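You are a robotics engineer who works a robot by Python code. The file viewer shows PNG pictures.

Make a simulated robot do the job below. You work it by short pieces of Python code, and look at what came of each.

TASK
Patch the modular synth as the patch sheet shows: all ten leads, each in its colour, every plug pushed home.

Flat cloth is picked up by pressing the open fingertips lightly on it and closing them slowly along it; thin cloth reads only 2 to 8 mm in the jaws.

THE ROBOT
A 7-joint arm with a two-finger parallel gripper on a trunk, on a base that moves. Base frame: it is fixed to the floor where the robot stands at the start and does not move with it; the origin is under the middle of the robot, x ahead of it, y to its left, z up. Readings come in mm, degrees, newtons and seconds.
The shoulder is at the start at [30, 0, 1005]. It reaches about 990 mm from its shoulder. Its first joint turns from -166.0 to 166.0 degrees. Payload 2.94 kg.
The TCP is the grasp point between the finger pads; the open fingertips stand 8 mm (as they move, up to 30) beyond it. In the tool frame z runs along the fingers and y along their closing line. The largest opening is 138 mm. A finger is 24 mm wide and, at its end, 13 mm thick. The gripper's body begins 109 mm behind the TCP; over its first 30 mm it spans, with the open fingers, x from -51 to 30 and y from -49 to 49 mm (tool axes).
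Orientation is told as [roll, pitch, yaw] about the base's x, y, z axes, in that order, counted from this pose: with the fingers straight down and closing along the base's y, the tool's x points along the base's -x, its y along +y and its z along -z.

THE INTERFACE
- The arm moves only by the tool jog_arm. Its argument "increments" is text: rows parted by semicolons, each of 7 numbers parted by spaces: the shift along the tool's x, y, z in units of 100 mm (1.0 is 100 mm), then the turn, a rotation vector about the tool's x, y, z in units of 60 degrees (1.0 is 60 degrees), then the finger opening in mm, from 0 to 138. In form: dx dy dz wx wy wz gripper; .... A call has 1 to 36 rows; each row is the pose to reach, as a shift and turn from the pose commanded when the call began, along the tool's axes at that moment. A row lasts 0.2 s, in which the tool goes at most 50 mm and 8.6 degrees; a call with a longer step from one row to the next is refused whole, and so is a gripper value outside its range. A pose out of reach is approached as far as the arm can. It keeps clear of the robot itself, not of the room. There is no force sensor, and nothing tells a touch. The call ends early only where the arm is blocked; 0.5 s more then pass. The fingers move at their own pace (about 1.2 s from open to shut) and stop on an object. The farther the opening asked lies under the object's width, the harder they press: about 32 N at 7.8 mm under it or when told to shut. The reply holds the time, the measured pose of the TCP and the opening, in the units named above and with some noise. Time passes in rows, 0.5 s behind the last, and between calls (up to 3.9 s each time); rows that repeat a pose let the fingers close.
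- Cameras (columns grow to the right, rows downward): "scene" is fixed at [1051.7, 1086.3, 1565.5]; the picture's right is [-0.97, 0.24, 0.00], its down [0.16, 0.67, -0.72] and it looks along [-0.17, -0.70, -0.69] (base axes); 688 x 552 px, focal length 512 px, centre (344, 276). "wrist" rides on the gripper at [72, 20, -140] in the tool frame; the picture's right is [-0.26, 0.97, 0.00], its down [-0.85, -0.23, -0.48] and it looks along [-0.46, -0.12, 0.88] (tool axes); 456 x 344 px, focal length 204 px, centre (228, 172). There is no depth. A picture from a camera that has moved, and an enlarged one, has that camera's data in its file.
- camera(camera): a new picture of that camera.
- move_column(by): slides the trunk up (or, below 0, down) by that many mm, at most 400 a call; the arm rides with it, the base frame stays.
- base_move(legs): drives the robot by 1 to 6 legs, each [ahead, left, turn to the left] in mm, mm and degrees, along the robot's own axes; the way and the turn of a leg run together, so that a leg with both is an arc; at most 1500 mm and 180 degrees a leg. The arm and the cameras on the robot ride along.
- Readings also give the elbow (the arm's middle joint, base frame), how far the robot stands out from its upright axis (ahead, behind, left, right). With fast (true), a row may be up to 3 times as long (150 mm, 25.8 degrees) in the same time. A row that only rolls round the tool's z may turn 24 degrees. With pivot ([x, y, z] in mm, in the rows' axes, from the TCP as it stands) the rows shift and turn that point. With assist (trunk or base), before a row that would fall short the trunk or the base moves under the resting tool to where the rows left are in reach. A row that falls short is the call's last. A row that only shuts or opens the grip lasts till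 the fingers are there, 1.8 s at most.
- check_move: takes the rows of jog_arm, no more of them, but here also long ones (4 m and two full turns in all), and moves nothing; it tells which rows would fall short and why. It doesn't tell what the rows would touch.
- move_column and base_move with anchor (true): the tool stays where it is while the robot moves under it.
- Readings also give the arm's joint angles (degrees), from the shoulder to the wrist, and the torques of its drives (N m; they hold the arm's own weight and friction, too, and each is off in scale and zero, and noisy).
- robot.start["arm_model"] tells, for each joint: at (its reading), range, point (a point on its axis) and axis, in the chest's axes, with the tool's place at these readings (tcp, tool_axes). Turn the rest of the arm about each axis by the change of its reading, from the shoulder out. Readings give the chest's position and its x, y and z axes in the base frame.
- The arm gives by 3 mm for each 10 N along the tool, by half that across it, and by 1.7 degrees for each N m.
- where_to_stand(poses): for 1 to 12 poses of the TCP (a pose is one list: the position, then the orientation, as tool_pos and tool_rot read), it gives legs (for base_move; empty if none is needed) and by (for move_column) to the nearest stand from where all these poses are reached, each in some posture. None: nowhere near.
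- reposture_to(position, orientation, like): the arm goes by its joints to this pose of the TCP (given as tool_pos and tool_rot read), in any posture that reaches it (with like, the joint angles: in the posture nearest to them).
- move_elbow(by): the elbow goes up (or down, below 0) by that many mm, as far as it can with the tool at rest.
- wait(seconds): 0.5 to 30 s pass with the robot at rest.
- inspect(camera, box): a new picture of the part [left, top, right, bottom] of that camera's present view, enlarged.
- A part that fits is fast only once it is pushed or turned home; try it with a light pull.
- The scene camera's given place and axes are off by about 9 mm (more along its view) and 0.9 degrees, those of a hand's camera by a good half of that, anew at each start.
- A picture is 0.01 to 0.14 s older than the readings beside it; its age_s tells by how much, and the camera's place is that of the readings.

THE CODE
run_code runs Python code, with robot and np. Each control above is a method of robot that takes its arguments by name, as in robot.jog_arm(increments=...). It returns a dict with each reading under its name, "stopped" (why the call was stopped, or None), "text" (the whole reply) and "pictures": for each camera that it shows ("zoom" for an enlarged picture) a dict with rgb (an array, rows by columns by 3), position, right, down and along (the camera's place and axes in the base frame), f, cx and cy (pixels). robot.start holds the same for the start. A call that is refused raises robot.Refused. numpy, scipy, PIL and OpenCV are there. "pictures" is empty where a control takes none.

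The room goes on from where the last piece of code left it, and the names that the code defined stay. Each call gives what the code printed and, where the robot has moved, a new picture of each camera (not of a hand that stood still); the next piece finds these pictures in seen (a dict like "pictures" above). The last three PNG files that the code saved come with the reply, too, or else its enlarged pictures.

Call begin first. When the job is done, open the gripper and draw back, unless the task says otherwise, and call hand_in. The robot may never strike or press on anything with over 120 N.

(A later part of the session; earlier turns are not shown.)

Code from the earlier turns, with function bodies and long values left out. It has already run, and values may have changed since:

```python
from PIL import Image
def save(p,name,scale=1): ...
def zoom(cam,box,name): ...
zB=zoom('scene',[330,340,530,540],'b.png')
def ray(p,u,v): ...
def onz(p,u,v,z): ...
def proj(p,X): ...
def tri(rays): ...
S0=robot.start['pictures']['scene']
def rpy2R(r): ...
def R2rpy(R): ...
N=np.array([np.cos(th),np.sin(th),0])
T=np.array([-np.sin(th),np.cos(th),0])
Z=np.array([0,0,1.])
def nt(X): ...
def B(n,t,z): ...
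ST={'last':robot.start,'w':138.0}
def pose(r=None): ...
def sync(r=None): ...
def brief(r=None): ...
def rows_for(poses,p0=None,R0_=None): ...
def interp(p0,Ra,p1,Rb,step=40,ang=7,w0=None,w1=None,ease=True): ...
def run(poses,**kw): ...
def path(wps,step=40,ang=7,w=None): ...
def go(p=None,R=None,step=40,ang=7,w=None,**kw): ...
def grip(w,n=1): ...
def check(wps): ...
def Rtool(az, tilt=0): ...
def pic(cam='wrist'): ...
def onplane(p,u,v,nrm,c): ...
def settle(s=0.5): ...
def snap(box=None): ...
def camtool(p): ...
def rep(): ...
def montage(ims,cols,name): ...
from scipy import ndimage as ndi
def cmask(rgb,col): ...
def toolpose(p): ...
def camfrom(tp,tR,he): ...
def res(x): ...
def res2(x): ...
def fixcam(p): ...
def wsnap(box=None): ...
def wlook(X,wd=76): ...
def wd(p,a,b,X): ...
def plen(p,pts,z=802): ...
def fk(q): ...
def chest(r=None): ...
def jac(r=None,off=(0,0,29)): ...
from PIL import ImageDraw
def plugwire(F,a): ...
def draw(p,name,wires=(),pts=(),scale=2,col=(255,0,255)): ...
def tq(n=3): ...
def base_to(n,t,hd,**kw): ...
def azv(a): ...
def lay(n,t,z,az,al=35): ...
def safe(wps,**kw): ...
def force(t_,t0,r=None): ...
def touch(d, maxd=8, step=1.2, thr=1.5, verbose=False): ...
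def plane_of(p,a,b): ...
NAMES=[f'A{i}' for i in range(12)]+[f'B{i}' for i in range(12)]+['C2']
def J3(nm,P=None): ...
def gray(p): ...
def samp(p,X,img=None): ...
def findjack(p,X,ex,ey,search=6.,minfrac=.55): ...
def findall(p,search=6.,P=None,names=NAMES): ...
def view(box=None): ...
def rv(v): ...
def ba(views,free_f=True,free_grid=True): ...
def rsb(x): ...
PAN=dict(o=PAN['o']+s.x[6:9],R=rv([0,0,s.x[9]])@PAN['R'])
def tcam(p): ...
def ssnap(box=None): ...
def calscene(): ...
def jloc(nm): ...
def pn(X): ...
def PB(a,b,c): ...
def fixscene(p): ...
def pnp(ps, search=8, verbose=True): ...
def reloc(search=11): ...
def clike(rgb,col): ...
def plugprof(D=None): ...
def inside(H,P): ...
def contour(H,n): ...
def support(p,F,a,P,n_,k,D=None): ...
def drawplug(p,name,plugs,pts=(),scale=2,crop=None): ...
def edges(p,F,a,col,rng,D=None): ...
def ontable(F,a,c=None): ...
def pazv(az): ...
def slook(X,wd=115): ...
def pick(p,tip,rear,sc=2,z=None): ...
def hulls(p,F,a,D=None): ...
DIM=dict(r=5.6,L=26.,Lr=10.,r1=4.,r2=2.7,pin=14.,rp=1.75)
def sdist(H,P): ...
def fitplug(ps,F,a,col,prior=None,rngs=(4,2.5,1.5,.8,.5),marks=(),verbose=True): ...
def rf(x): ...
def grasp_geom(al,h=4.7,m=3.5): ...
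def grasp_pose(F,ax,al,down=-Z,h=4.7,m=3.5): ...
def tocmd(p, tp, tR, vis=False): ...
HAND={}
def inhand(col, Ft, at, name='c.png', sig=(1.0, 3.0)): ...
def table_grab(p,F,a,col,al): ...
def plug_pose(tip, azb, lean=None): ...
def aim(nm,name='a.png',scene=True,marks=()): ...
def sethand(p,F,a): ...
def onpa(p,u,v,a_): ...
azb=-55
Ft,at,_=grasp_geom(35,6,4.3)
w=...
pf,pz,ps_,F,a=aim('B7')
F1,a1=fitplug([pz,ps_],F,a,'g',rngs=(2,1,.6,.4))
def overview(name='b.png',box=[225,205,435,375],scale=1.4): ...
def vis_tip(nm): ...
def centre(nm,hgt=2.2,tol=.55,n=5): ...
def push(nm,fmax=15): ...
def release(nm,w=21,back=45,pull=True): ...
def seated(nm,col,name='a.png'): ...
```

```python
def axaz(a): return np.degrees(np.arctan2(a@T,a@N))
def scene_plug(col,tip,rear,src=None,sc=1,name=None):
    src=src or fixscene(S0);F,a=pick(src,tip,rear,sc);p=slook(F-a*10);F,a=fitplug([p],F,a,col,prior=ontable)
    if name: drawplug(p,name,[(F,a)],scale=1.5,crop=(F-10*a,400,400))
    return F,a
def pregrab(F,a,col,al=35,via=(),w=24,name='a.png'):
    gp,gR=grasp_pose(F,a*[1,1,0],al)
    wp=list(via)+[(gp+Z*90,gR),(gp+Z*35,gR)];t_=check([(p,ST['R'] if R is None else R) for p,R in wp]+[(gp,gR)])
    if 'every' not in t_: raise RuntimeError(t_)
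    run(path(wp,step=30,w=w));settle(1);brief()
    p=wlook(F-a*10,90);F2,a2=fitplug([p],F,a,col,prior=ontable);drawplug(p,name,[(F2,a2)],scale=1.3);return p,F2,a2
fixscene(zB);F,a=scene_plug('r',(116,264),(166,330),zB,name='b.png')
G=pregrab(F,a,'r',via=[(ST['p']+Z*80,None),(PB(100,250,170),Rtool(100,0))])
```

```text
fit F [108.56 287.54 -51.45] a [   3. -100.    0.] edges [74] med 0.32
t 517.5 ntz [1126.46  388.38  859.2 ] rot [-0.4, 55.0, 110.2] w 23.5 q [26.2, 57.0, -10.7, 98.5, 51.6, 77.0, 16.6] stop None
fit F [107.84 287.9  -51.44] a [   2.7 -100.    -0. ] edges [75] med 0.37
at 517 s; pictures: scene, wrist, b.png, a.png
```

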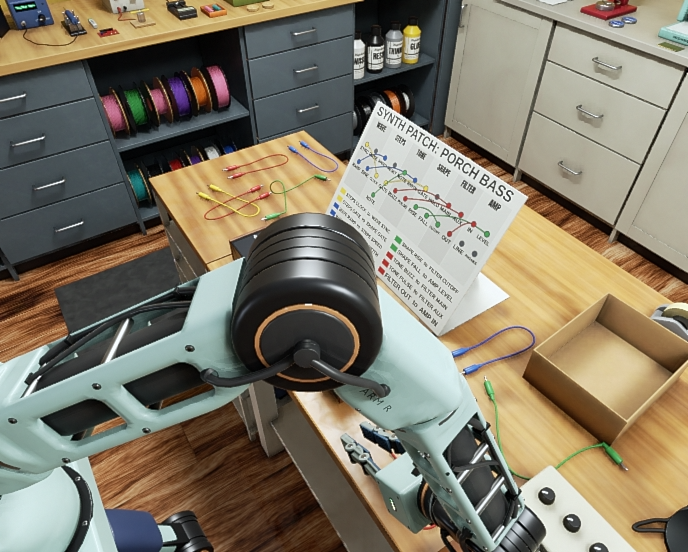

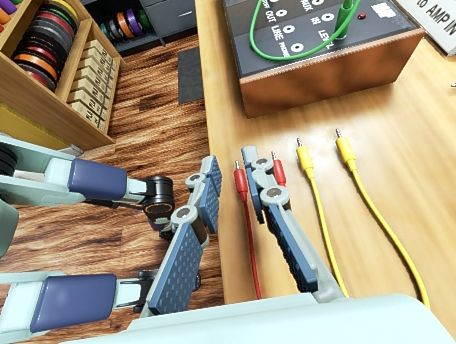

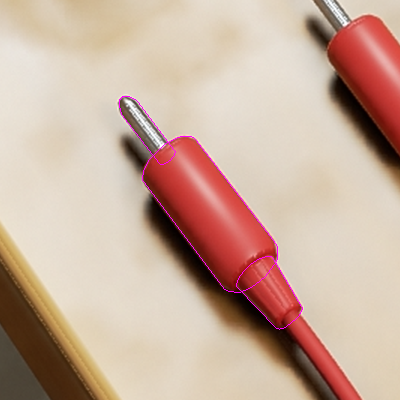

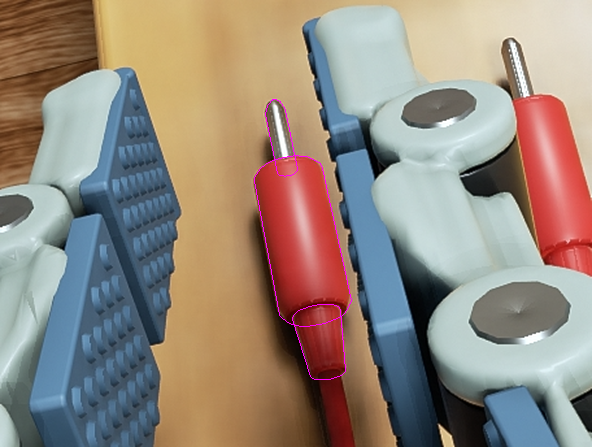

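```python
def table_grab(p,F,a,col,al=35):
    gp,gR=grasp_pose(F,a*[1,1,0],al,h=3,m=3.5);cp,cR=tocmd(p,gp,gR)
    go(cp+Z*12,cR,step=12);go(cp+Z*3,step=5);d,f=touch(-Z,9);print('touch after',round(d,1),round(f,1))
    if f==0: raise RuntimeError('no touch')
    go(ST['p']+Z*(.5+f*.3));grip(15);grip(0);print('width',ST['last']['width'])
    go(ST['p']+Z*30,step=10);settle()
    Ft,at,_=grasp_geom(al,h=3);return inhand(col,Ft,at,name=None,sig=(.5,1.))
def aimfit(nm,name='a.png',rngs=(2,1,.6,.4)):
    pf,pz,ps_,F,a=aim(nm);a0=a.copy();F0=F.copy()
    def pr(F,a): return np.r_[(a-a0)/np.radians(1.),(F-F0)/1.5]
    F1,a1=fitplug([pz,ps_],F,a,HAND['col'],rngs=rngs,prior=pr);print('tip',(F1+a1*DIM['pin']-J3(nm))@PAN['R'])
    montage([drawplug(pz,None,[(F1,a1)],pts=[J3(nm)],scale=1.5,crop=(F1,450,450)),drawplug(ps_,None,[(F1,a1)],pts=[J3(nm)],scale=2.5,crop=(F1,450,450))],2,name)
    AIM.update(pz=pz,ps=ps_,F=F1,a=a1)
AIM={}
def accept(): sethand(AIM['pz'],AIM['F'],AIM['a'])
def trail(nm,azb,b0,hgt=45):
    a_,b_,_=jloc(nm)
    safe([plug_pose(PB(190,b0,250),azb)],step=20,ang=5);settle(1.5)
    safe([plug_pose(PB(190,b0,70),azb),plug_pose(PB(70,(b0+b_*2)/3,hgt+15),azb),plug_pose(J3(nm)+Z*hgt,azb),plug_pose(J3(nm)+Z*20,azb)],step=15)
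    go(*plug_pose(J3(nm)+Z*8,azb),step=6);settle(1);brief()
table_grab(*G,'r')
p0=ST['p'].copy()
safe([(p0+Z*120+T*30,None),(p0+Z*350+T*30,Rtool(90,-25)),(PB(170,220,320),Rtool(90,0))],step=20,ang=5)
trail('A10',272,120);aimfit('A10');po=overview(box=[270,255,430,385],scale=1)
```

```text
touch after 4.8 2.7
width 11.6
in hand F [ 0.64  0.   37.39] alpha 35.0 ay -0.8 nominal [ 0.96  0.45 37.92]
STOPPED clock: 532.4
tool_pos: [1007.9, 680.9, 1181.6]
tool_rot: [-0.1, 3.6, 109.3]
width: 11.6
joint angles: [-6.8, -4.2, -5.7, 108.9, 3.3, 75.5, 90.2]
joint torques: [0.03, -8.55, 0.3, -7.65, -0.03, -0.2, 0.01]
elbow: [1328.3, 818.0, 1509.4]
joints allow a turn about the tool's z of: [30.0, -260.0]
trunk travel left (down, up): [-368.0, 86.0]
robot x, y, heading: [1363.3, 827.4, -160.8]
stands out: [432.0, 283.0, 283.0, 283.0]
chest position: [1363.6, 828.5, 1147.2]
chest axes: [[-0.9442, -0.3295, 0.0001], [0.3295, -0.9442, -0.0004], [0.0002, -0.0003, 1.0]]
stopped in row 30: the arm was blocked (arm near the robot's body); the commanded pose is now the measured one
Traceback (most recent call last):
  File "code64", line 24, in <module>
    safe([(p0+Z*120+T*30,None),(p0+Z*350+T*30,Rtool(90,-25)),(PB(170,220,320),Rtool(90,0))],step=20,ang=5)
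    ~~~~^^^^^^^^^^^^^^^^^^^^^^^^^^^^^^^^^^^^^^^^^^^^^^^^^^^^^^^^^^^^^^^^^^^^^^^^^^^^^^^^^^^^^^^^^^^^^^^^^^
  File "code28", line 5, in safe
    return run(path(wps,**kw))
  File "code7", line 32, in run
    print('STOPPED',r['text']); sync(r); raise RuntimeError('stopped')
                                         ^^^^^^^^^^^^^^^^^^^^^^^^^^^^^
RuntimeError: stopped
at 533 s; pictures: scene, wrist, 628_zoom.png
```

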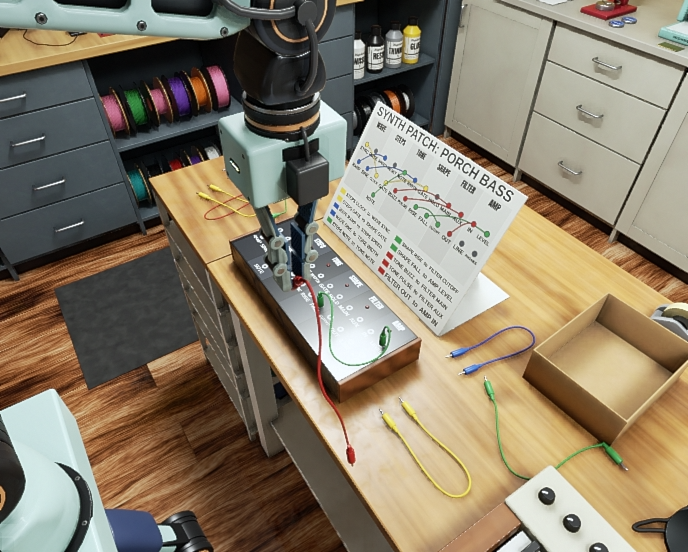

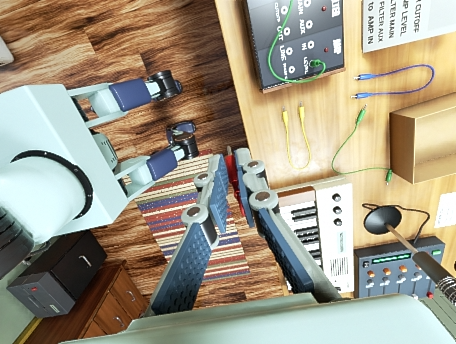

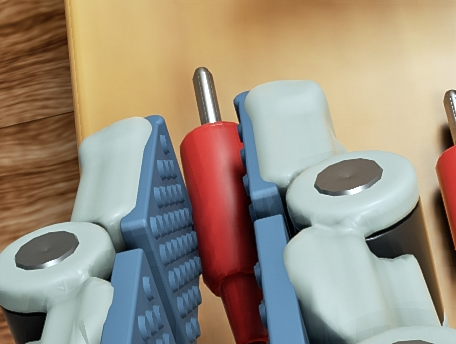

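```python
settle();sync()
safe([(PB(130,170,320),Rtool(90,15))],step=15,ang=4);brief()
trail('A10',272,120);aimfit('A10');po=overview(box=[270,255,430,385],scale=1)
```

```text
t 540.4 ntz [1146.24  238.93 1178.3 ] rot [0.0, -14.9, 109.7] w 11.6 q [-17.4, 5.7, 5.7, 99.9, -14.6, 80.6, 115.9] stop None
t 555.3 ntz [996.77 201.34 911.3 ] rot [0.8, -34.9, 110.7] w 11.6 q [-24.8, 53.3, 5.8, 77.1, -37.9, 71.7, 136.5] stop None
pnp n 10 shift [-0.1   0.24 -0.56] turn [-0.06  0.02  0.07] med res 0.39
by hand model: tip [0.66 0.32 8.69] axis [ -0.    -0.09 -57.3 ]
fit F [-20.4  152.99  22.62] a [   0.3   -0.8 -100. ] edges [32, 50] med 0.44
tip [ 0.64 -0.13  8.82]
at 556 s; pictures: scene, wrist, a.png, b.png
```

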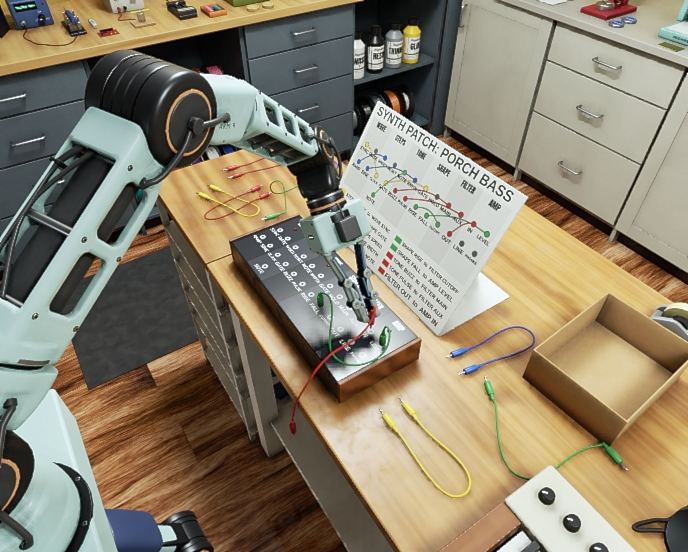

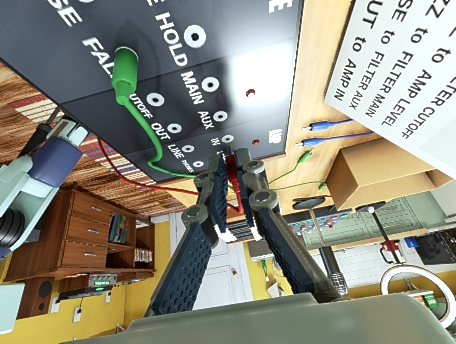

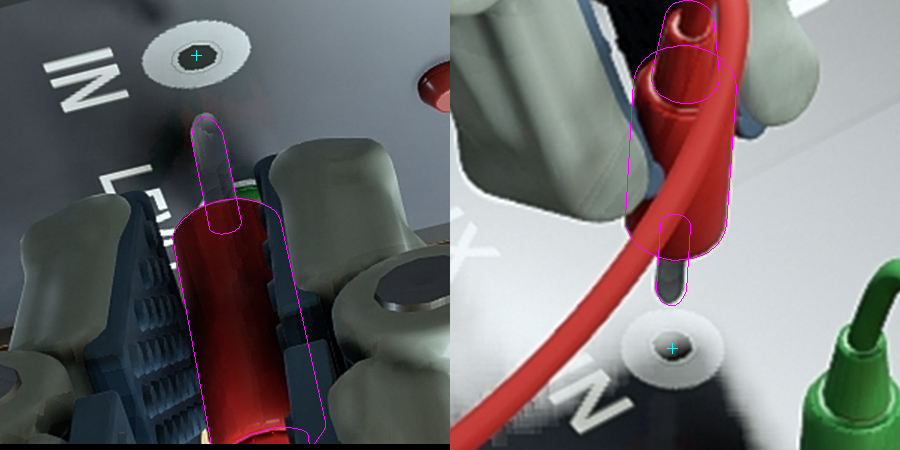

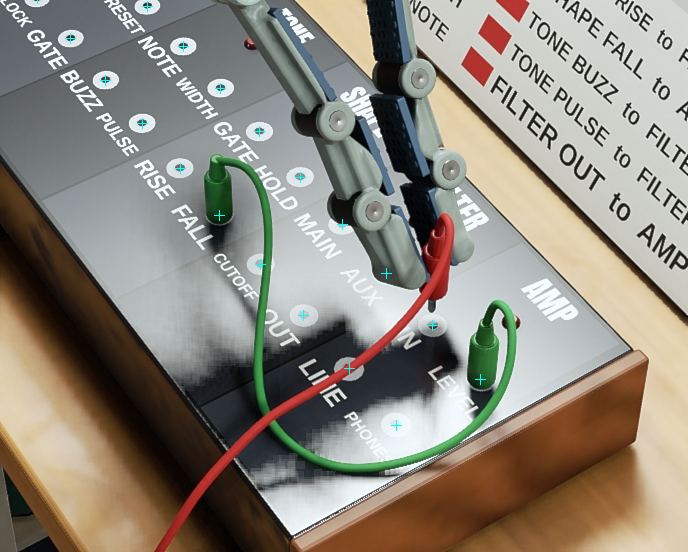

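```python
def push(nm,fmax=15):
    e=centre(nm);t0=tq(3);ST['t0']=t0;p0=ST['p']-PAN['R']@[e[0],e[1],0];log=[];d=e[2]+2.2;last=e[2]
    while d<34:
        go(p0-Z*d,step=4);f=force(tq(1),t0)@PAN['R'];e=vis_tip(nm);log.append('%.0f/%.1f'%(f[2],e[2]))
        if e[2]>-2 and f[2]>3: print(' '.join(log));print('MISSED',e,f);return False
        if f[2]>fmax or (e[2]<-13.2 and last-e[2]<.2 and f[2]>12.5): break
        last=e[2];d+=2
    print('N/depth',' '.join(log),'tip',e,'f',f);return e[2]<-13
def blobs(p,col,X,rad_mm=3.6,within=60):
    # thick spots of that colour (plug bodies) near the picture of X, nearest first
    pxmm=p['f']/((X-p['position'])@p['along']);d=ndi.distance_transform_edt(clike(p['rgb'],col)>.5);lab,n=ndi.label(d>rad_mm*pxmm)
    if n==0: return []
    cs=np.array(ndi.center_of_mass(d>rad_mm*pxmm,lab,range(1,n+1)))[:,::-1]+.5;u=proj(p,X);ds=np.linalg.norm(cs-u,axis=1)
    return [cs[k] for k in np.argsort(ds) if ds[k]<within*pxmm]
HG={}
def hang_pre(col,px,azb=-55,a0=157,name='b.png',stand=70,al=35):
    sf=fixscene(dict(S0));X=onpa(sf,*px,a0);ps_=slook(X);bs=blobs(ps_,col,X)
    if bs: X=onpa(ps_,*bs[0],a0)
    else: print('no blob in scene')
    Fh=X-Z*13;print('guess',pn(Fh));gp,gR=grasp_pose(Fh,-Z,al,down=-pazv(azb),h=6);pre=gp+pazv(azb)*stand
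    up=ST['p'].copy();up[2]=max(up[2],PAN['o'][2]+140)
    w=[(up,ST['R']),(np.r_[pre[:2],PAN['o'][2]+130],gR),(pre,gR)];t_=check(w+[(gp,gR)])
    if 'every' not in t_: raise RuntimeError(t_)
    run(path(w,step=25,w=40));settle(1);brief();HG.update(col=col,azb=azb,al=al)
    return hang_fit(X,name)
def hang_fit(X,name='b.png'):
    col=HG['col'];pz=wlook(X,130);ps_=slook(X);b1,b2=blobs(pz,col,X),blobs(ps_,col,X)
    if b1 and b2: X,e=tri([ray(pz,*b1[0]),ray(ps_,*b2[0])]);print('tri',pn(X),e)
    else: print('blobs',b1,b2)
    pz=wlook(X,90);F1,a1=fitplug([pz,ps_],X-Z*13,-Z,col,rngs=(5,4,2.5,1.5,.8,.5))
    montage([drawplug(pz,None,[(F1,a1)],scale=1.5,crop=(F1-10*a1,400,400)),drawplug(ps_,None,[(F1,a1)],scale=2,crop=(F1-10*a1,400,400))],2,name)
    HG.update(pz=pz,F=F1,a=a1)
accept()
if push('A10'):
    release('A10');seated('A10','r');hang_pre('r',(292,427))
```

```text
hand [ 0.86  0.08 37.08] 35.4
centre [ 0.66 -0.11  8.83]
centre [ 0.38 -0.66  2.03]
centre [-0.45  0.26  1.5 ]
N/depth -0/-2.1 3/-3.4 4/-4.6 3/-6.9 5/-8.0 7/-9.0 10/-9.9 7/-13.2 9/-13.7 13/-13.8 tip [  0.02   0.43 -13.81] f [ 1.06  0.76 13.28]
pull 2.9 N, tip [  0.09   0.26 -13.71]
A10 seat [-0.09 -0.05  0.03] [ -0.4   -1.81 -57.27]
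guess [ 157.    169.98 -147.54]
t 581.7 ntz [1225.42  166.31  742.1 ] rot [0.0, -35.1, 143.9] w 39.6 q [-60.8, 57.5, -7.9, 121.6, -62.2, 29.5, 172.9] stop None
tri [ 157.61  171.36 -132.2 ] [0.1, 0.1]
fit F [ 157.93  170.94 -146.34] a [   1.4   -2.7 -100. ] edges [77, 68] med 0.26
at 582 s; pictures: scene, wrist, a.png, b.png
```

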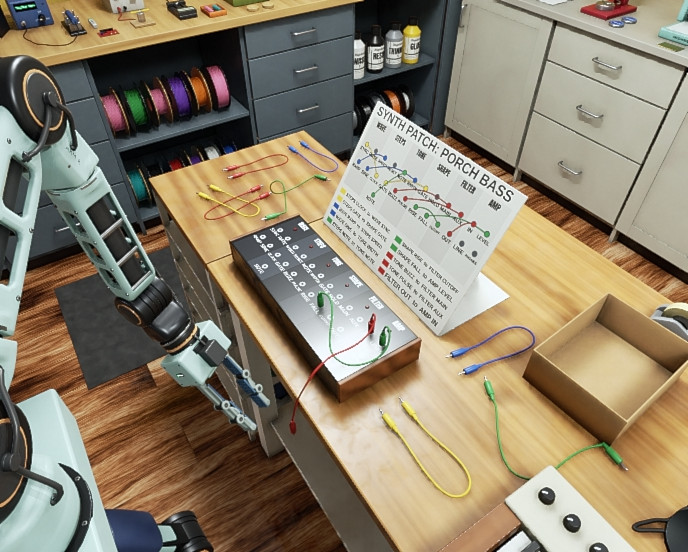

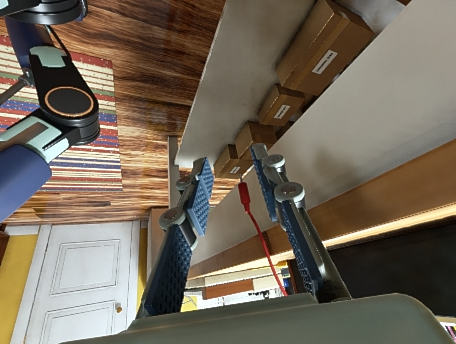

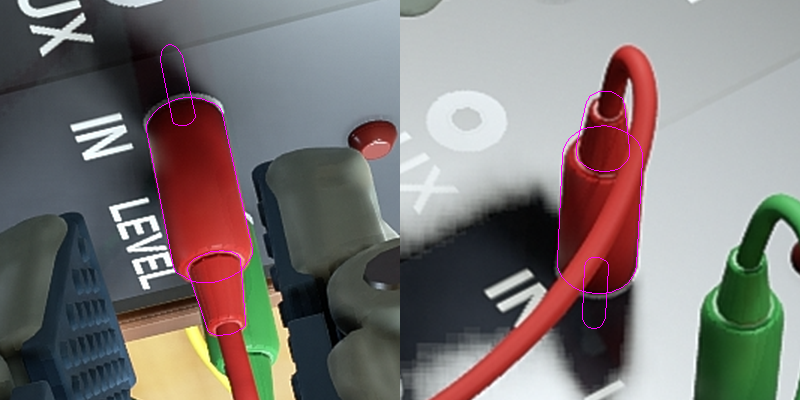

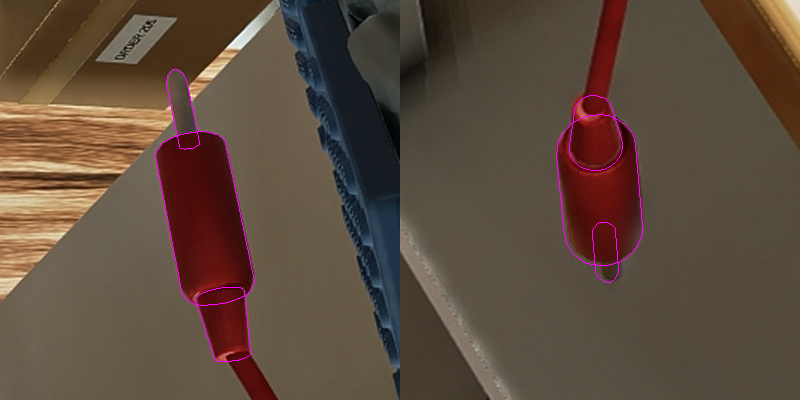

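```python
def hang_grab(h=6.5,m=3.7):
    col,azb,al=HG['col'],HG['azb'],HG['al'];F1,a1=HG['F'],HG['a']
    gp,gR=grasp_pose(F1,a1,al,down=-pazv(azb),h=h,m=m);cp,cR=tocmd(HG['pz'],gp,gR)
    safe([(cp+pazv(azb)*25,cR),(cp,cR)],step=8,w=28);settle(1)
    pz=wsnap([195,135,271,192]);ps_=slook(F1);F2,a2=fitplug([pz,ps_],F1,a1,col,rngs=(2.5,1.5,.8,.5),verbose=False)
    Ft=pz['eR'].T@(F2-pz['ep']);at=pz['eR'].T@a2;want=grasp_geom(al,h,m)[0];print('in tool',Ft,round(np.degrees(np.arctan2(at[0],at[2])),1),'want',want)
    if np.linalg.norm(Ft-want)>5: drawplug(pz,'c.png',[(F2,a2)]);raise RuntimeError('plug not where expected')
    if np.linalg.norm(Ft-want)>1.2: go(ST['p']+ST['R']@(Ft-want));Ft=want.copy()
    grip(16);grip(0);settle();print('width',ST['last']['width'])
    if not 10.5<ST['last']['width']<13: raise RuntimeError('odd width')
    Ft[1]=.45;at[1]=0;at/=np.linalg.norm(at);inhand(col,Ft,at,name=None,sig=(.7,1.5))
def hullmap(ps,cols,a_rng=(-70,110),b_rng=(-200,230),name='c.png',sc=2.5):
    A,Bb,C=np.meshgrid(np.arange(*a_rng,1.),np.arange(*b_rng,1.),np.arange(1.5,80,1.5),indexing='ij');X=PAN['o']+np.stack([A,Bb,C],-1)@PAN['R'].T
    im=np.full(A.shape[:2]+(3,),255,np.uint8);RGB=dict(g=(0,160,0),r=(220,0,0),b=(0,0,230),y=(220,180,0));out={}
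    for col in cols:
        ok=np.ones(A.shape,bool)
        for p in ps: ok&=np.nan_to_num(samp(p,X,clike(p['rgb'],col)))>.5
        out[col]=np.stack([A[ok],Bb[ok],C[ok]],1);hh=np.where(ok,C,0).max(2);m=hh>0
        im[m]=(np.array(RGB[col])[None]*(1-hh[m,None]/110)+255*hh[m,None]/110*.8).astype(np.uint8)
    im=Image.fromarray(im).resize((int(im.shape[1]*sc),int(im.shape[0]*sc)),Image.NEAREST);d=ImageDraw.Draw(im)
    for n in NAMES:
        a_,b_,_=jloc(n);u,v=(b_-b_rng[0]+.5)*sc,(a_-a_rng[0]+.5)*sc;d.ellipse([u-6*sc,v-6*sc,u+6*sc,v+6*sc],outline=(0,0,0));d.text((u-8,v-6*sc-11),n,fill=(0,0,0))
    im.save(name);return out
hang_grab()
azb=-55
safe([plug_pose(PB(185,165,-120),azb),plug_pose(PB(175,140,-10),azb),plug_pose(PB(130,120,55),azb),plug_pose(PB(50,115,60),azb)],step=15);settle();brief()
pf=wsnap();pnp([pf],3);pz=wsnap([130,60,330,211]);pnp([pz],3);po=overview(box=[270,255,430,385],scale=1)
hm=hullmap([pz,po],'gr',b_rng=(0,230));save(pz,'a.png',1.5)
```

```text
in tool [ 4.08  0.81 35.87] 33.6 want [ 3.94  0.45 36.08]
width 11.5
in hand F [ 4.18  0.31 36.04] alpha 33.6 ay 0.7 nominal [ 4.08  0.45 35.87]
t 593.8 ntz [1075.67  170.38  965.9 ] rot [-0.8, -33.6, 144.5] w 11.5 q [-55.1, 32.9, -22.2, 108.7, -30.8, 46.2, 113.7] stop None
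pnp n 9 shift [ 0.36  0.28 -0.96] turn [-0.09 -0.05  0.09] med res 0.62
pnp n 7 shift [ 0.37  0.14 -0.93] turn [-0.03 -0.02  0.05] med res 0.25
at 594 s; pictures: scene, wrist, b.png, c.png, a.png
```

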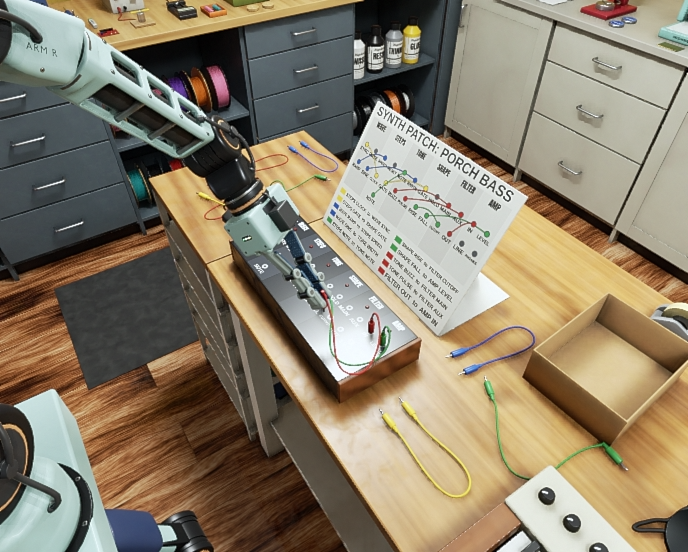

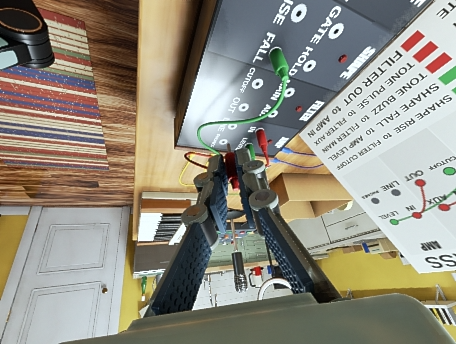

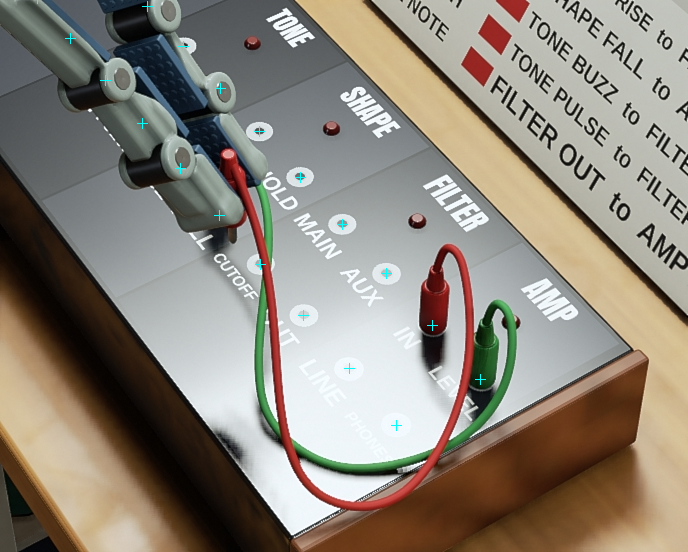

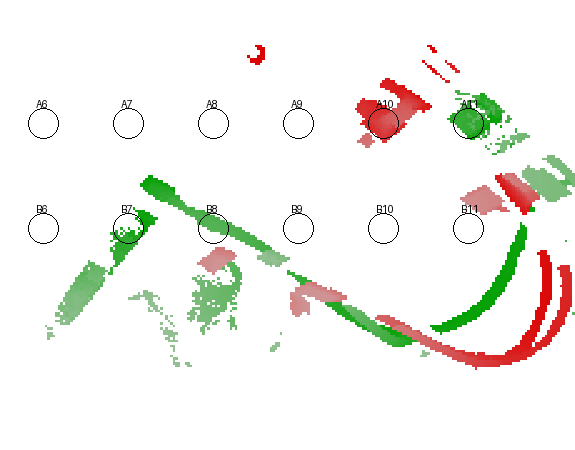

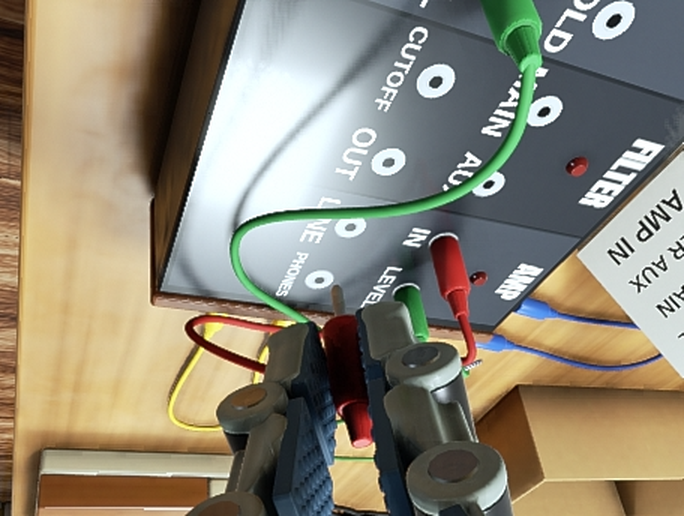

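```python
safe([plug_pose(PB(5,122,55),azb),plug_pose(PB(5,122,15),azb),plug_pose(J3('B9')+Z*8,azb)],step=8);settle(1);brief()
aimfit('B9');po=overview(box=[290,270,420,375],scale=1)
```

```text
t 598.6 ntz [1046.63  175.83  913.6 ] rot [-0.8, -33.6, 144.5] w 11.5 q [-51.2, 41.5, -21.0, 104.5, -31.0, 41.1, 114.5] stop None
pnp n 8 shift [-0.16 -0.4  -0.91] turn [-0.06  0.04  0.19] med res 0.3
by hand model: tip [0.63 0.74 8.72] axis [  0.06  -0.08 -57.3 ]
fit F [ 21.65 119.1   23.  ] a [  -0.8    0.2 -100. ] edges [18, 32] med 0.34
tip [0.53 0.12 9.2 ]
at 599 s; pictures: scene, wrist, a.png, b.png
```

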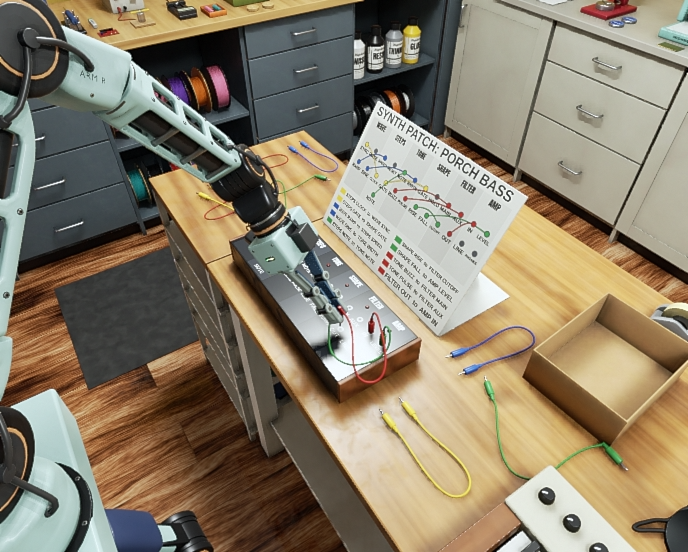

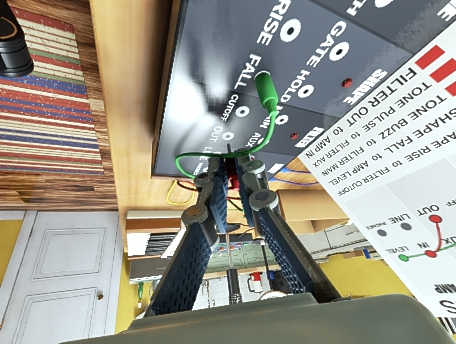

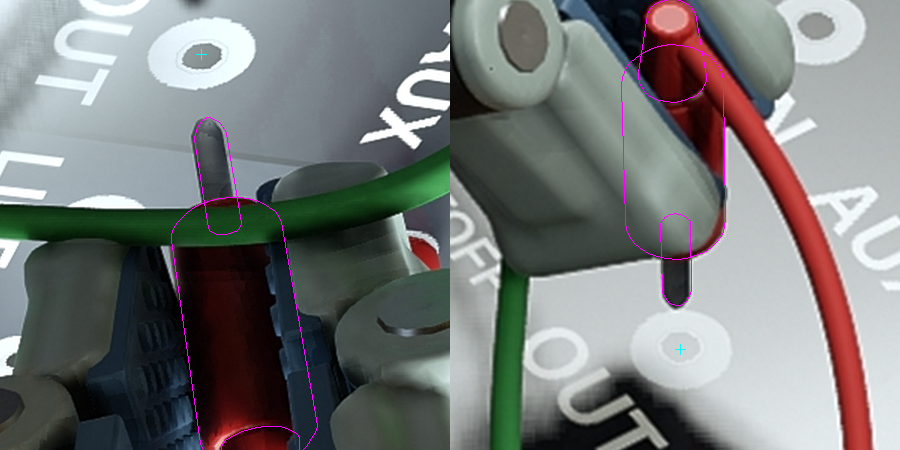

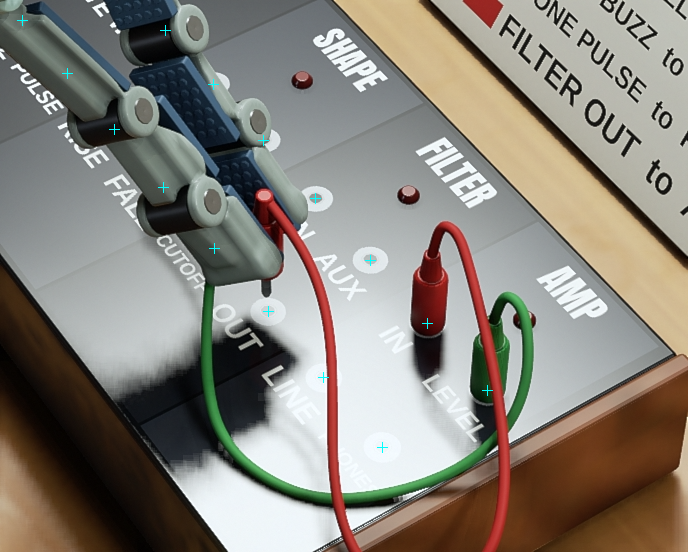

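```python
accept()
if push('B9'):
    release('B9');seated('B9','r');po=overview(box=[290,270,420,385],scale=1)
```

```text
hand [ 4.38  0.66 35.33] 33.2
centre [0.55 0.1  9.24]
centre [ 0.08 -0.59  1.73]
centre [-0.78 -0.05  1.71]
centre [0.59 0.23 1.73]
centre [0.61 0.21 2.78]
N/depth -0/-1.6 2/-2.9 3/-5.3 2/-6.8 5/-7.9 7/-8.8 7/-11.0 7/-13.1 11/-13.7 16/-13.8 tip [ -0.43  -0.3  -13.81] f [-1.6  -1.47 15.99]
pull 3.4 N, tip [ -0.28  -0.37 -13.72]
B9 seat [-0.07 -0.04  0.01] [ -0.27   0.27 -57.3 ]
at 621 s; pictures: scene, wrist, a.png, b.png
```

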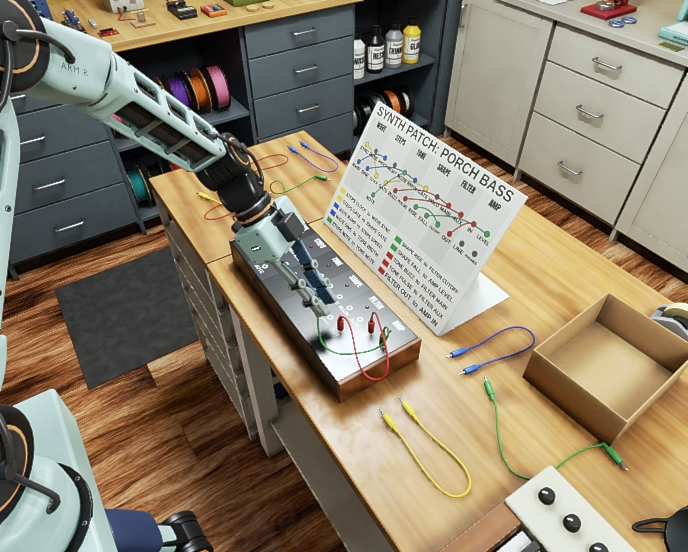

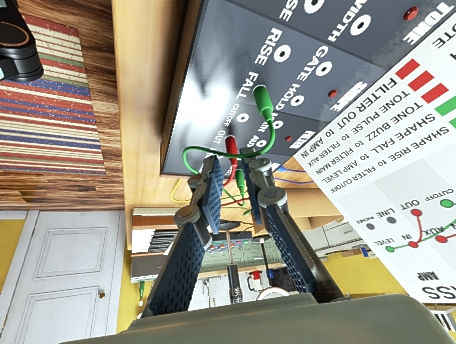

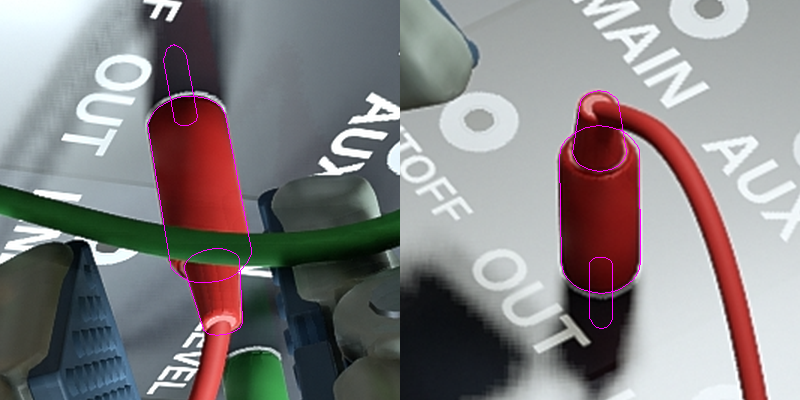

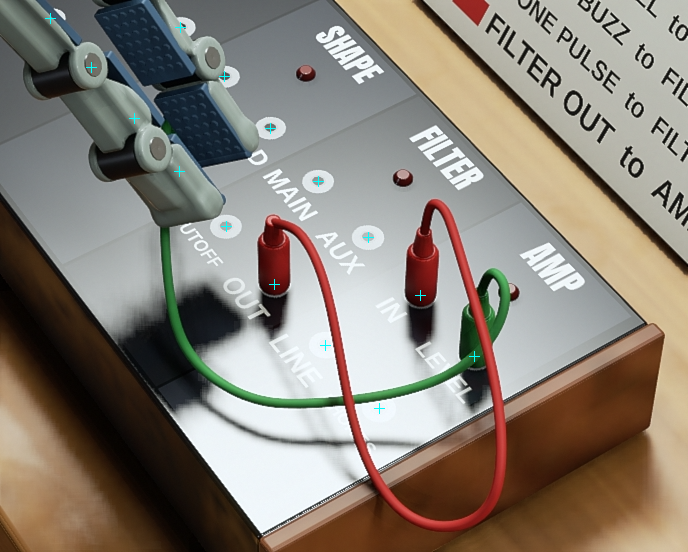

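```python
R_=PAN['R']
p0=ST['p'].copy()
safe([(p0+R_@[25,-5,-3],None),(p0+R_@[18,10,25],None),(p0+R_@[15,10,80],None)],step=8);settle(1)
pf=wsnap();pnp([pf],3);pz=wsnap([150,10,350,161]);pnp([pz],3);po=overview(box=[290,270,420,385],scale=1)
hm=hullmap([pz,po],'g',b_rng=(0,230));print(hm['g'][np.hypot(hm['g'][:,0]-21,hm['g'][:,1]-85)<9][::10])
```

```text
pnp n 6 shift [ 0.17 -0.02 -0.83] turn [ 0.   -0.01  0.08] med res 0.54
pnp n 7 shift [ 0.19 -0.06 -0.8 ] turn [-0.   -0.01  0.03] med res 0.1
[[27.  79.  46.5]
 [28.  81.  46.5]
 [29.  82.  48. ]]
at 627 s; pictures: scene, wrist, b.png, c.png
```

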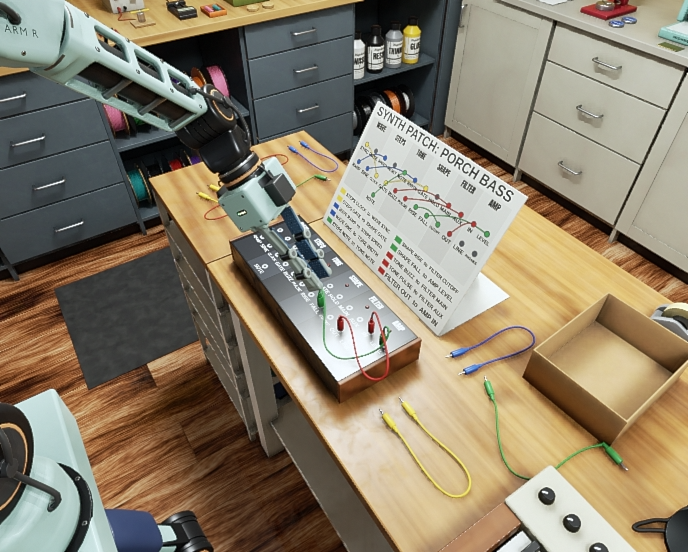

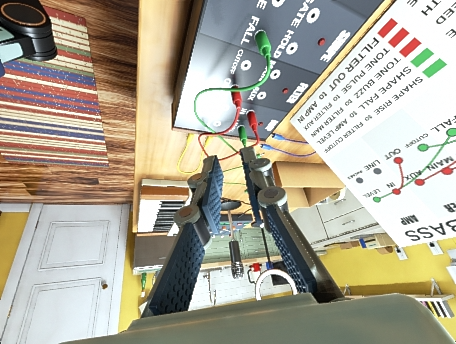

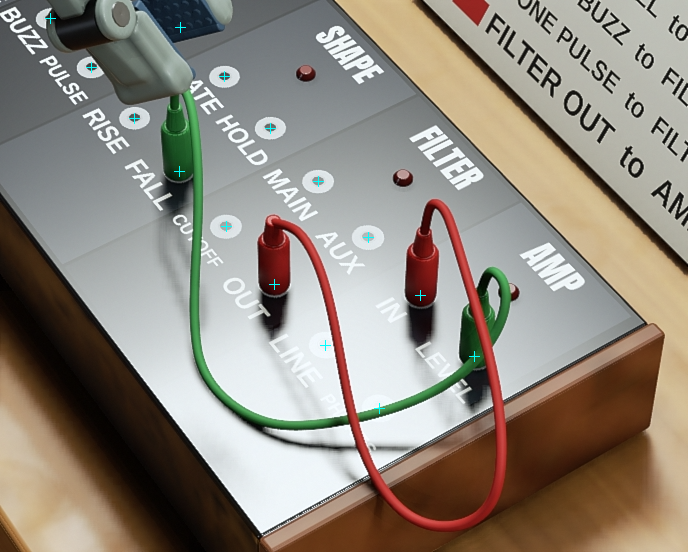

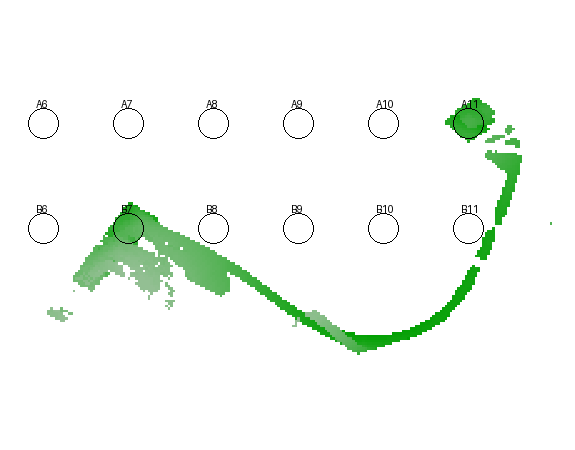

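```python
sf=ssnap();p=slook(onz(sf,490,390,807));save(p,'c.png')
F,a=scene_plug('g',(485,376),(495,404),sf,name='b.png');print(axaz(a),nt(F))
```

```text
fit F [-150.37  322.94  -51.45] a [-45.9 -88.8  -0. ] edges [75] med 0.15
-117.68426553515815 [866.91 393.41 806.46]
at 627 s; pictures: c.png, b.png
```

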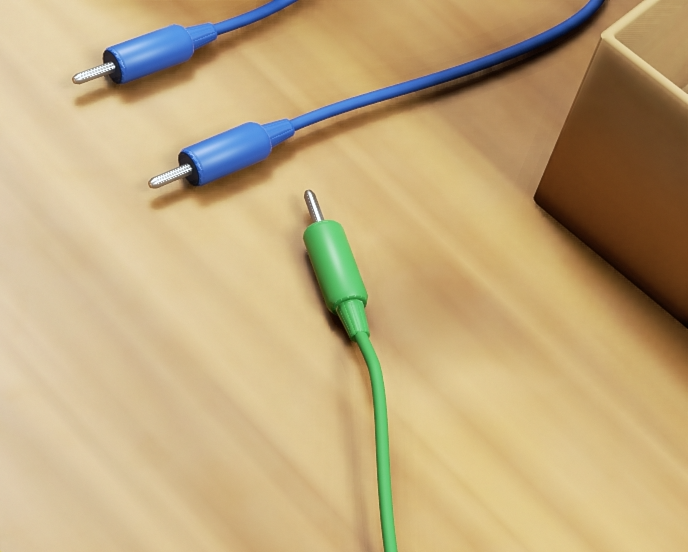

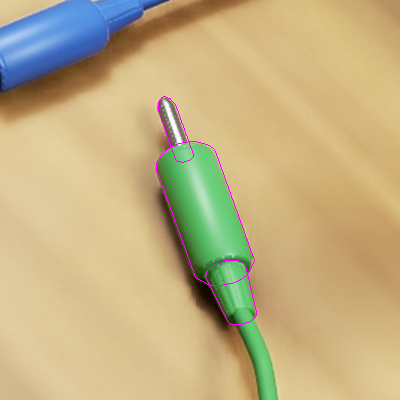

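```python
G=pregrab(F,a,'g',al=37,via=[(PB(20,150,190),Rtool(110,10)),(PB(-80,300,170),Rtool(70,-20))])
```

```text
t 632.6 ntz [882.74 420.35 862.6 ] rot [-0.1, 52.9, 81.7] w 23.7 q [28.1, 68.0, 1.6, 67.0, 60.5, 63.8, 52.0] stop None
fit F [-149.59  322.78  -51.45] a [-45.4 -89.1  -0. ] edges [76] med 0.22
at 633 s; pictures: scene, wrist, a.png
```

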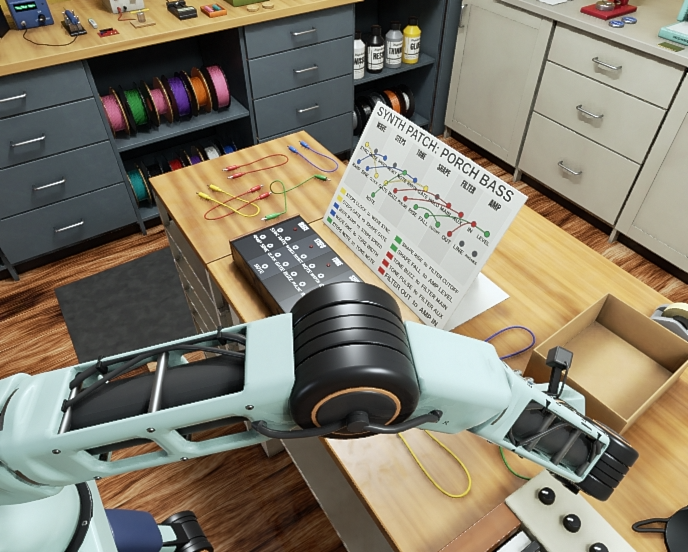

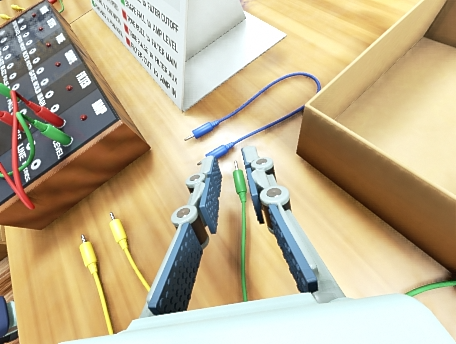

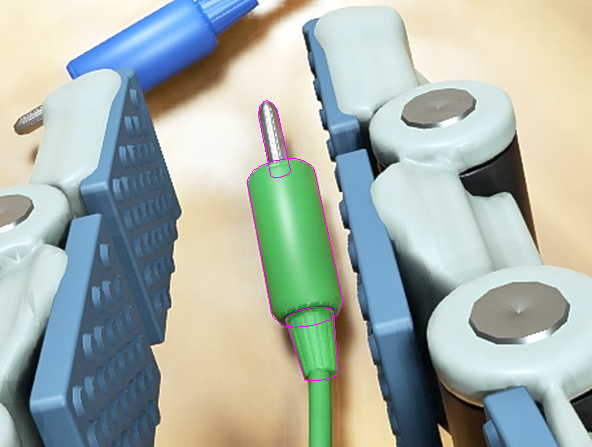

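```python
table_grab(*G,'g',37)
p0=ST['p'].copy()
safe([(p0+Z*130+T*50,None),(B(900,500,1190),Rtool(80,-25)),(PB(20,300,340),Rtool(90,0)),(PB(130,120,330),Rtool(90,15))],step=20,ang=5)
trail('B6',265,-20);aimfit('B6');po=overview(box=[250,235,420,375],scale=1)
```

```text
touch after 3.6 2.2
width 12.1
in hand F [ 1.8  -0.01 39.56] alpha 34.2 ay -0.1 nominal [ 1.79  0.45 38.02]
Traceback (most recent call last):
  File "code73", line 4, in <module>
    safe([(p0+Z*130+T*50,None),(B(900,500,1190),Rtool(80,-25)),(PB(20,300,340),Rtool(90,0)),(PB(130,120,330),Rtool(90,15))],step=20,ang=5)
    ~~~~^^^^^^^^^^^^^^^^^^^^^^^^^^^^^^^^^^^^^^^^^^^^^^^^^^^^^^^^^^^^^^^^^^^^^^^^^^^^^^^^^^^^^^^^^^^^^^^^^^^^^^^^^^^^^^^^^^^^^^^^^^^^^^^^^^
  File "code28", line 4, in safe
    if 'every row' not in t_: raise RuntimeError(t_)
                              ^^^^^^^^^^^^^^^^^^^^^^
RuntimeError: would fall short: row 2 (row 2: the arm is stretched; short by 35.0 mm and 6.0 degrees; another posture of the arm reaches the last pose; with assist the robot looks for a place from which the rows are in reach)
at 641 s; pictures: scene, wrist, 860_zoom.png
```

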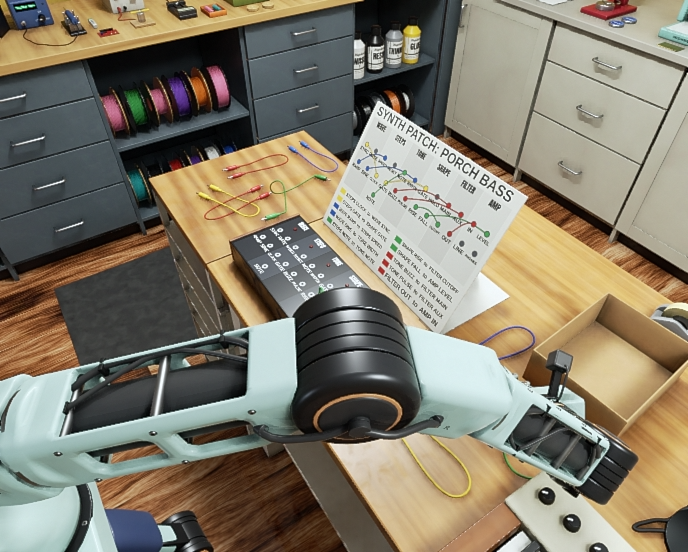

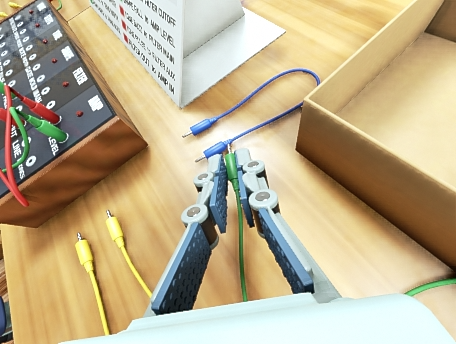

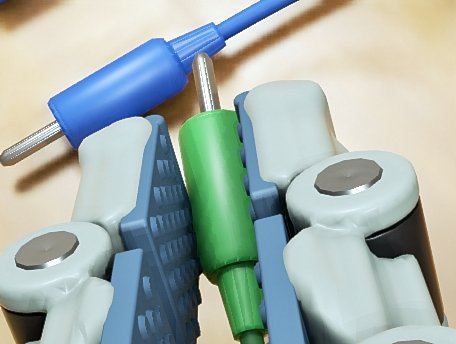

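```python
safe([(p0+Z*130+T*30,None),(B(930,440,1170),Rtool(80,-25)),(PB(20,300,350),Rtool(90,0)),(PB(130,120,330),Rtool(90,15))],step=20,ang=5)
trail('B6',265,-20);aimfit('B6');po=overview(box=[250,235,420,375],scale=1)
```

```text
t 665.1 ntz [1035.18   67.17  914.2 ] rot [0.1, -34.0, 103.9] w 12.1 q [-40.6, 62.6, -3.2, 56.9, -21.0, 85.5, 140.2] stop None
pnp n 12 shift [-0.39  0.01 -0.64] turn [ 0.09 -0.07  0.15] med res 0.32
by hand model: tip [0.77 0.56 7.99] axis [  0.07  -0.29 -57.3 ]
fit F [21.46 16.83 22.29] a [   0.6   -2.6 -100. ] edges [34, 63] med 0.56
tip [ 0.54 -0.53  8.5 ]
at 665 s; pictures: scene, wrist, a.png, b.png
```

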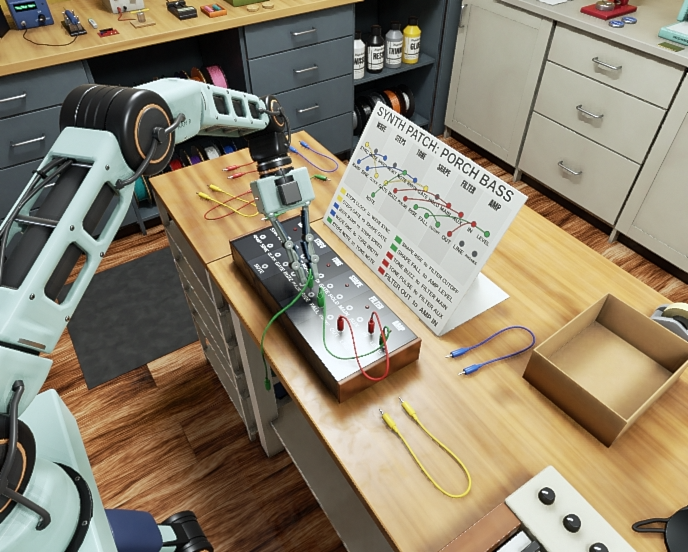

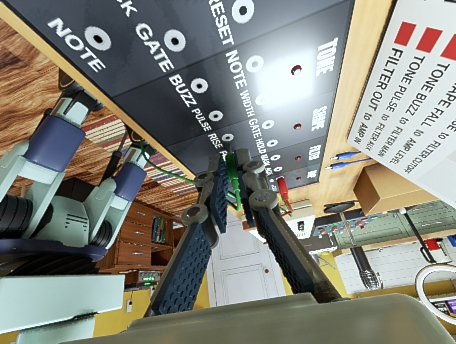

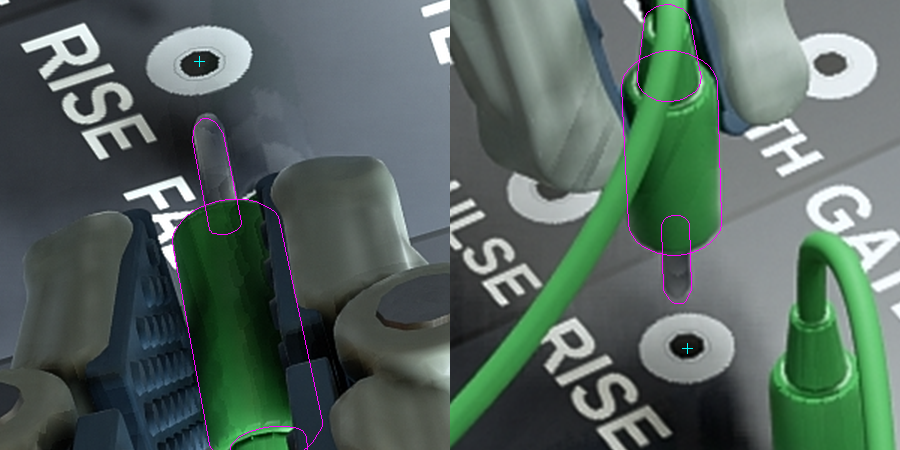

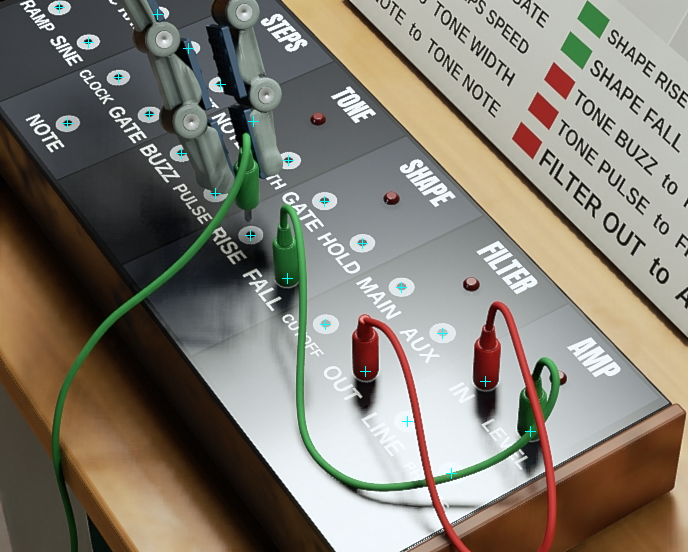

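```python
AIM['F']=AIM['F']-PAN['R'][:,1]*.4;accept()
if push('B6'):
    release('B6');seated('B6','g');hang_pre('g',(268,384),azb=-40)
```

```text
hand [ 2.54  0.17 38.45] 35.3
centre [ 0.52 -0.94  8.49]
centre [0.3  0.49 1.85]
centre [-0.18 -0.32  1.82]
N/depth 0/-0.7 1/-2.8 3/-4.6 2/-7.1 5/-7.2 7/-8.3 9/-9.3 9/-11.6 9/-13.8 12/-13.8 16/-13.9 tip [  0.29   0.08 -13.86] f [ 0.87 -1.42 16.27]
pull 1.7 N, tip [  0.32  -0.19 -13.85]
B6 seat [ 0.16  0.34 -0.05] [ -0.35   0.2  -57.3 ]
guess [ 157.     85.19 -129.45]
t 696.5 ntz [1242.22   99.32  761.8 ] rot [-0.3, -35.1, 159.4] w 39.2 q [-66.2, 54.2, -3.6, 121.6, -68.3, 33.6, 170.9] stop None
blobs [] [array([342.51, 278.2 ]), array([360.5, 193.5])]
fit F [ 145.49   51.6  -181.05] a [ -2.2  -5.3 -99.8] edges [0, 68] med 0.2
at 697 s; pictures: scene, wrist, a.png, b.png
```

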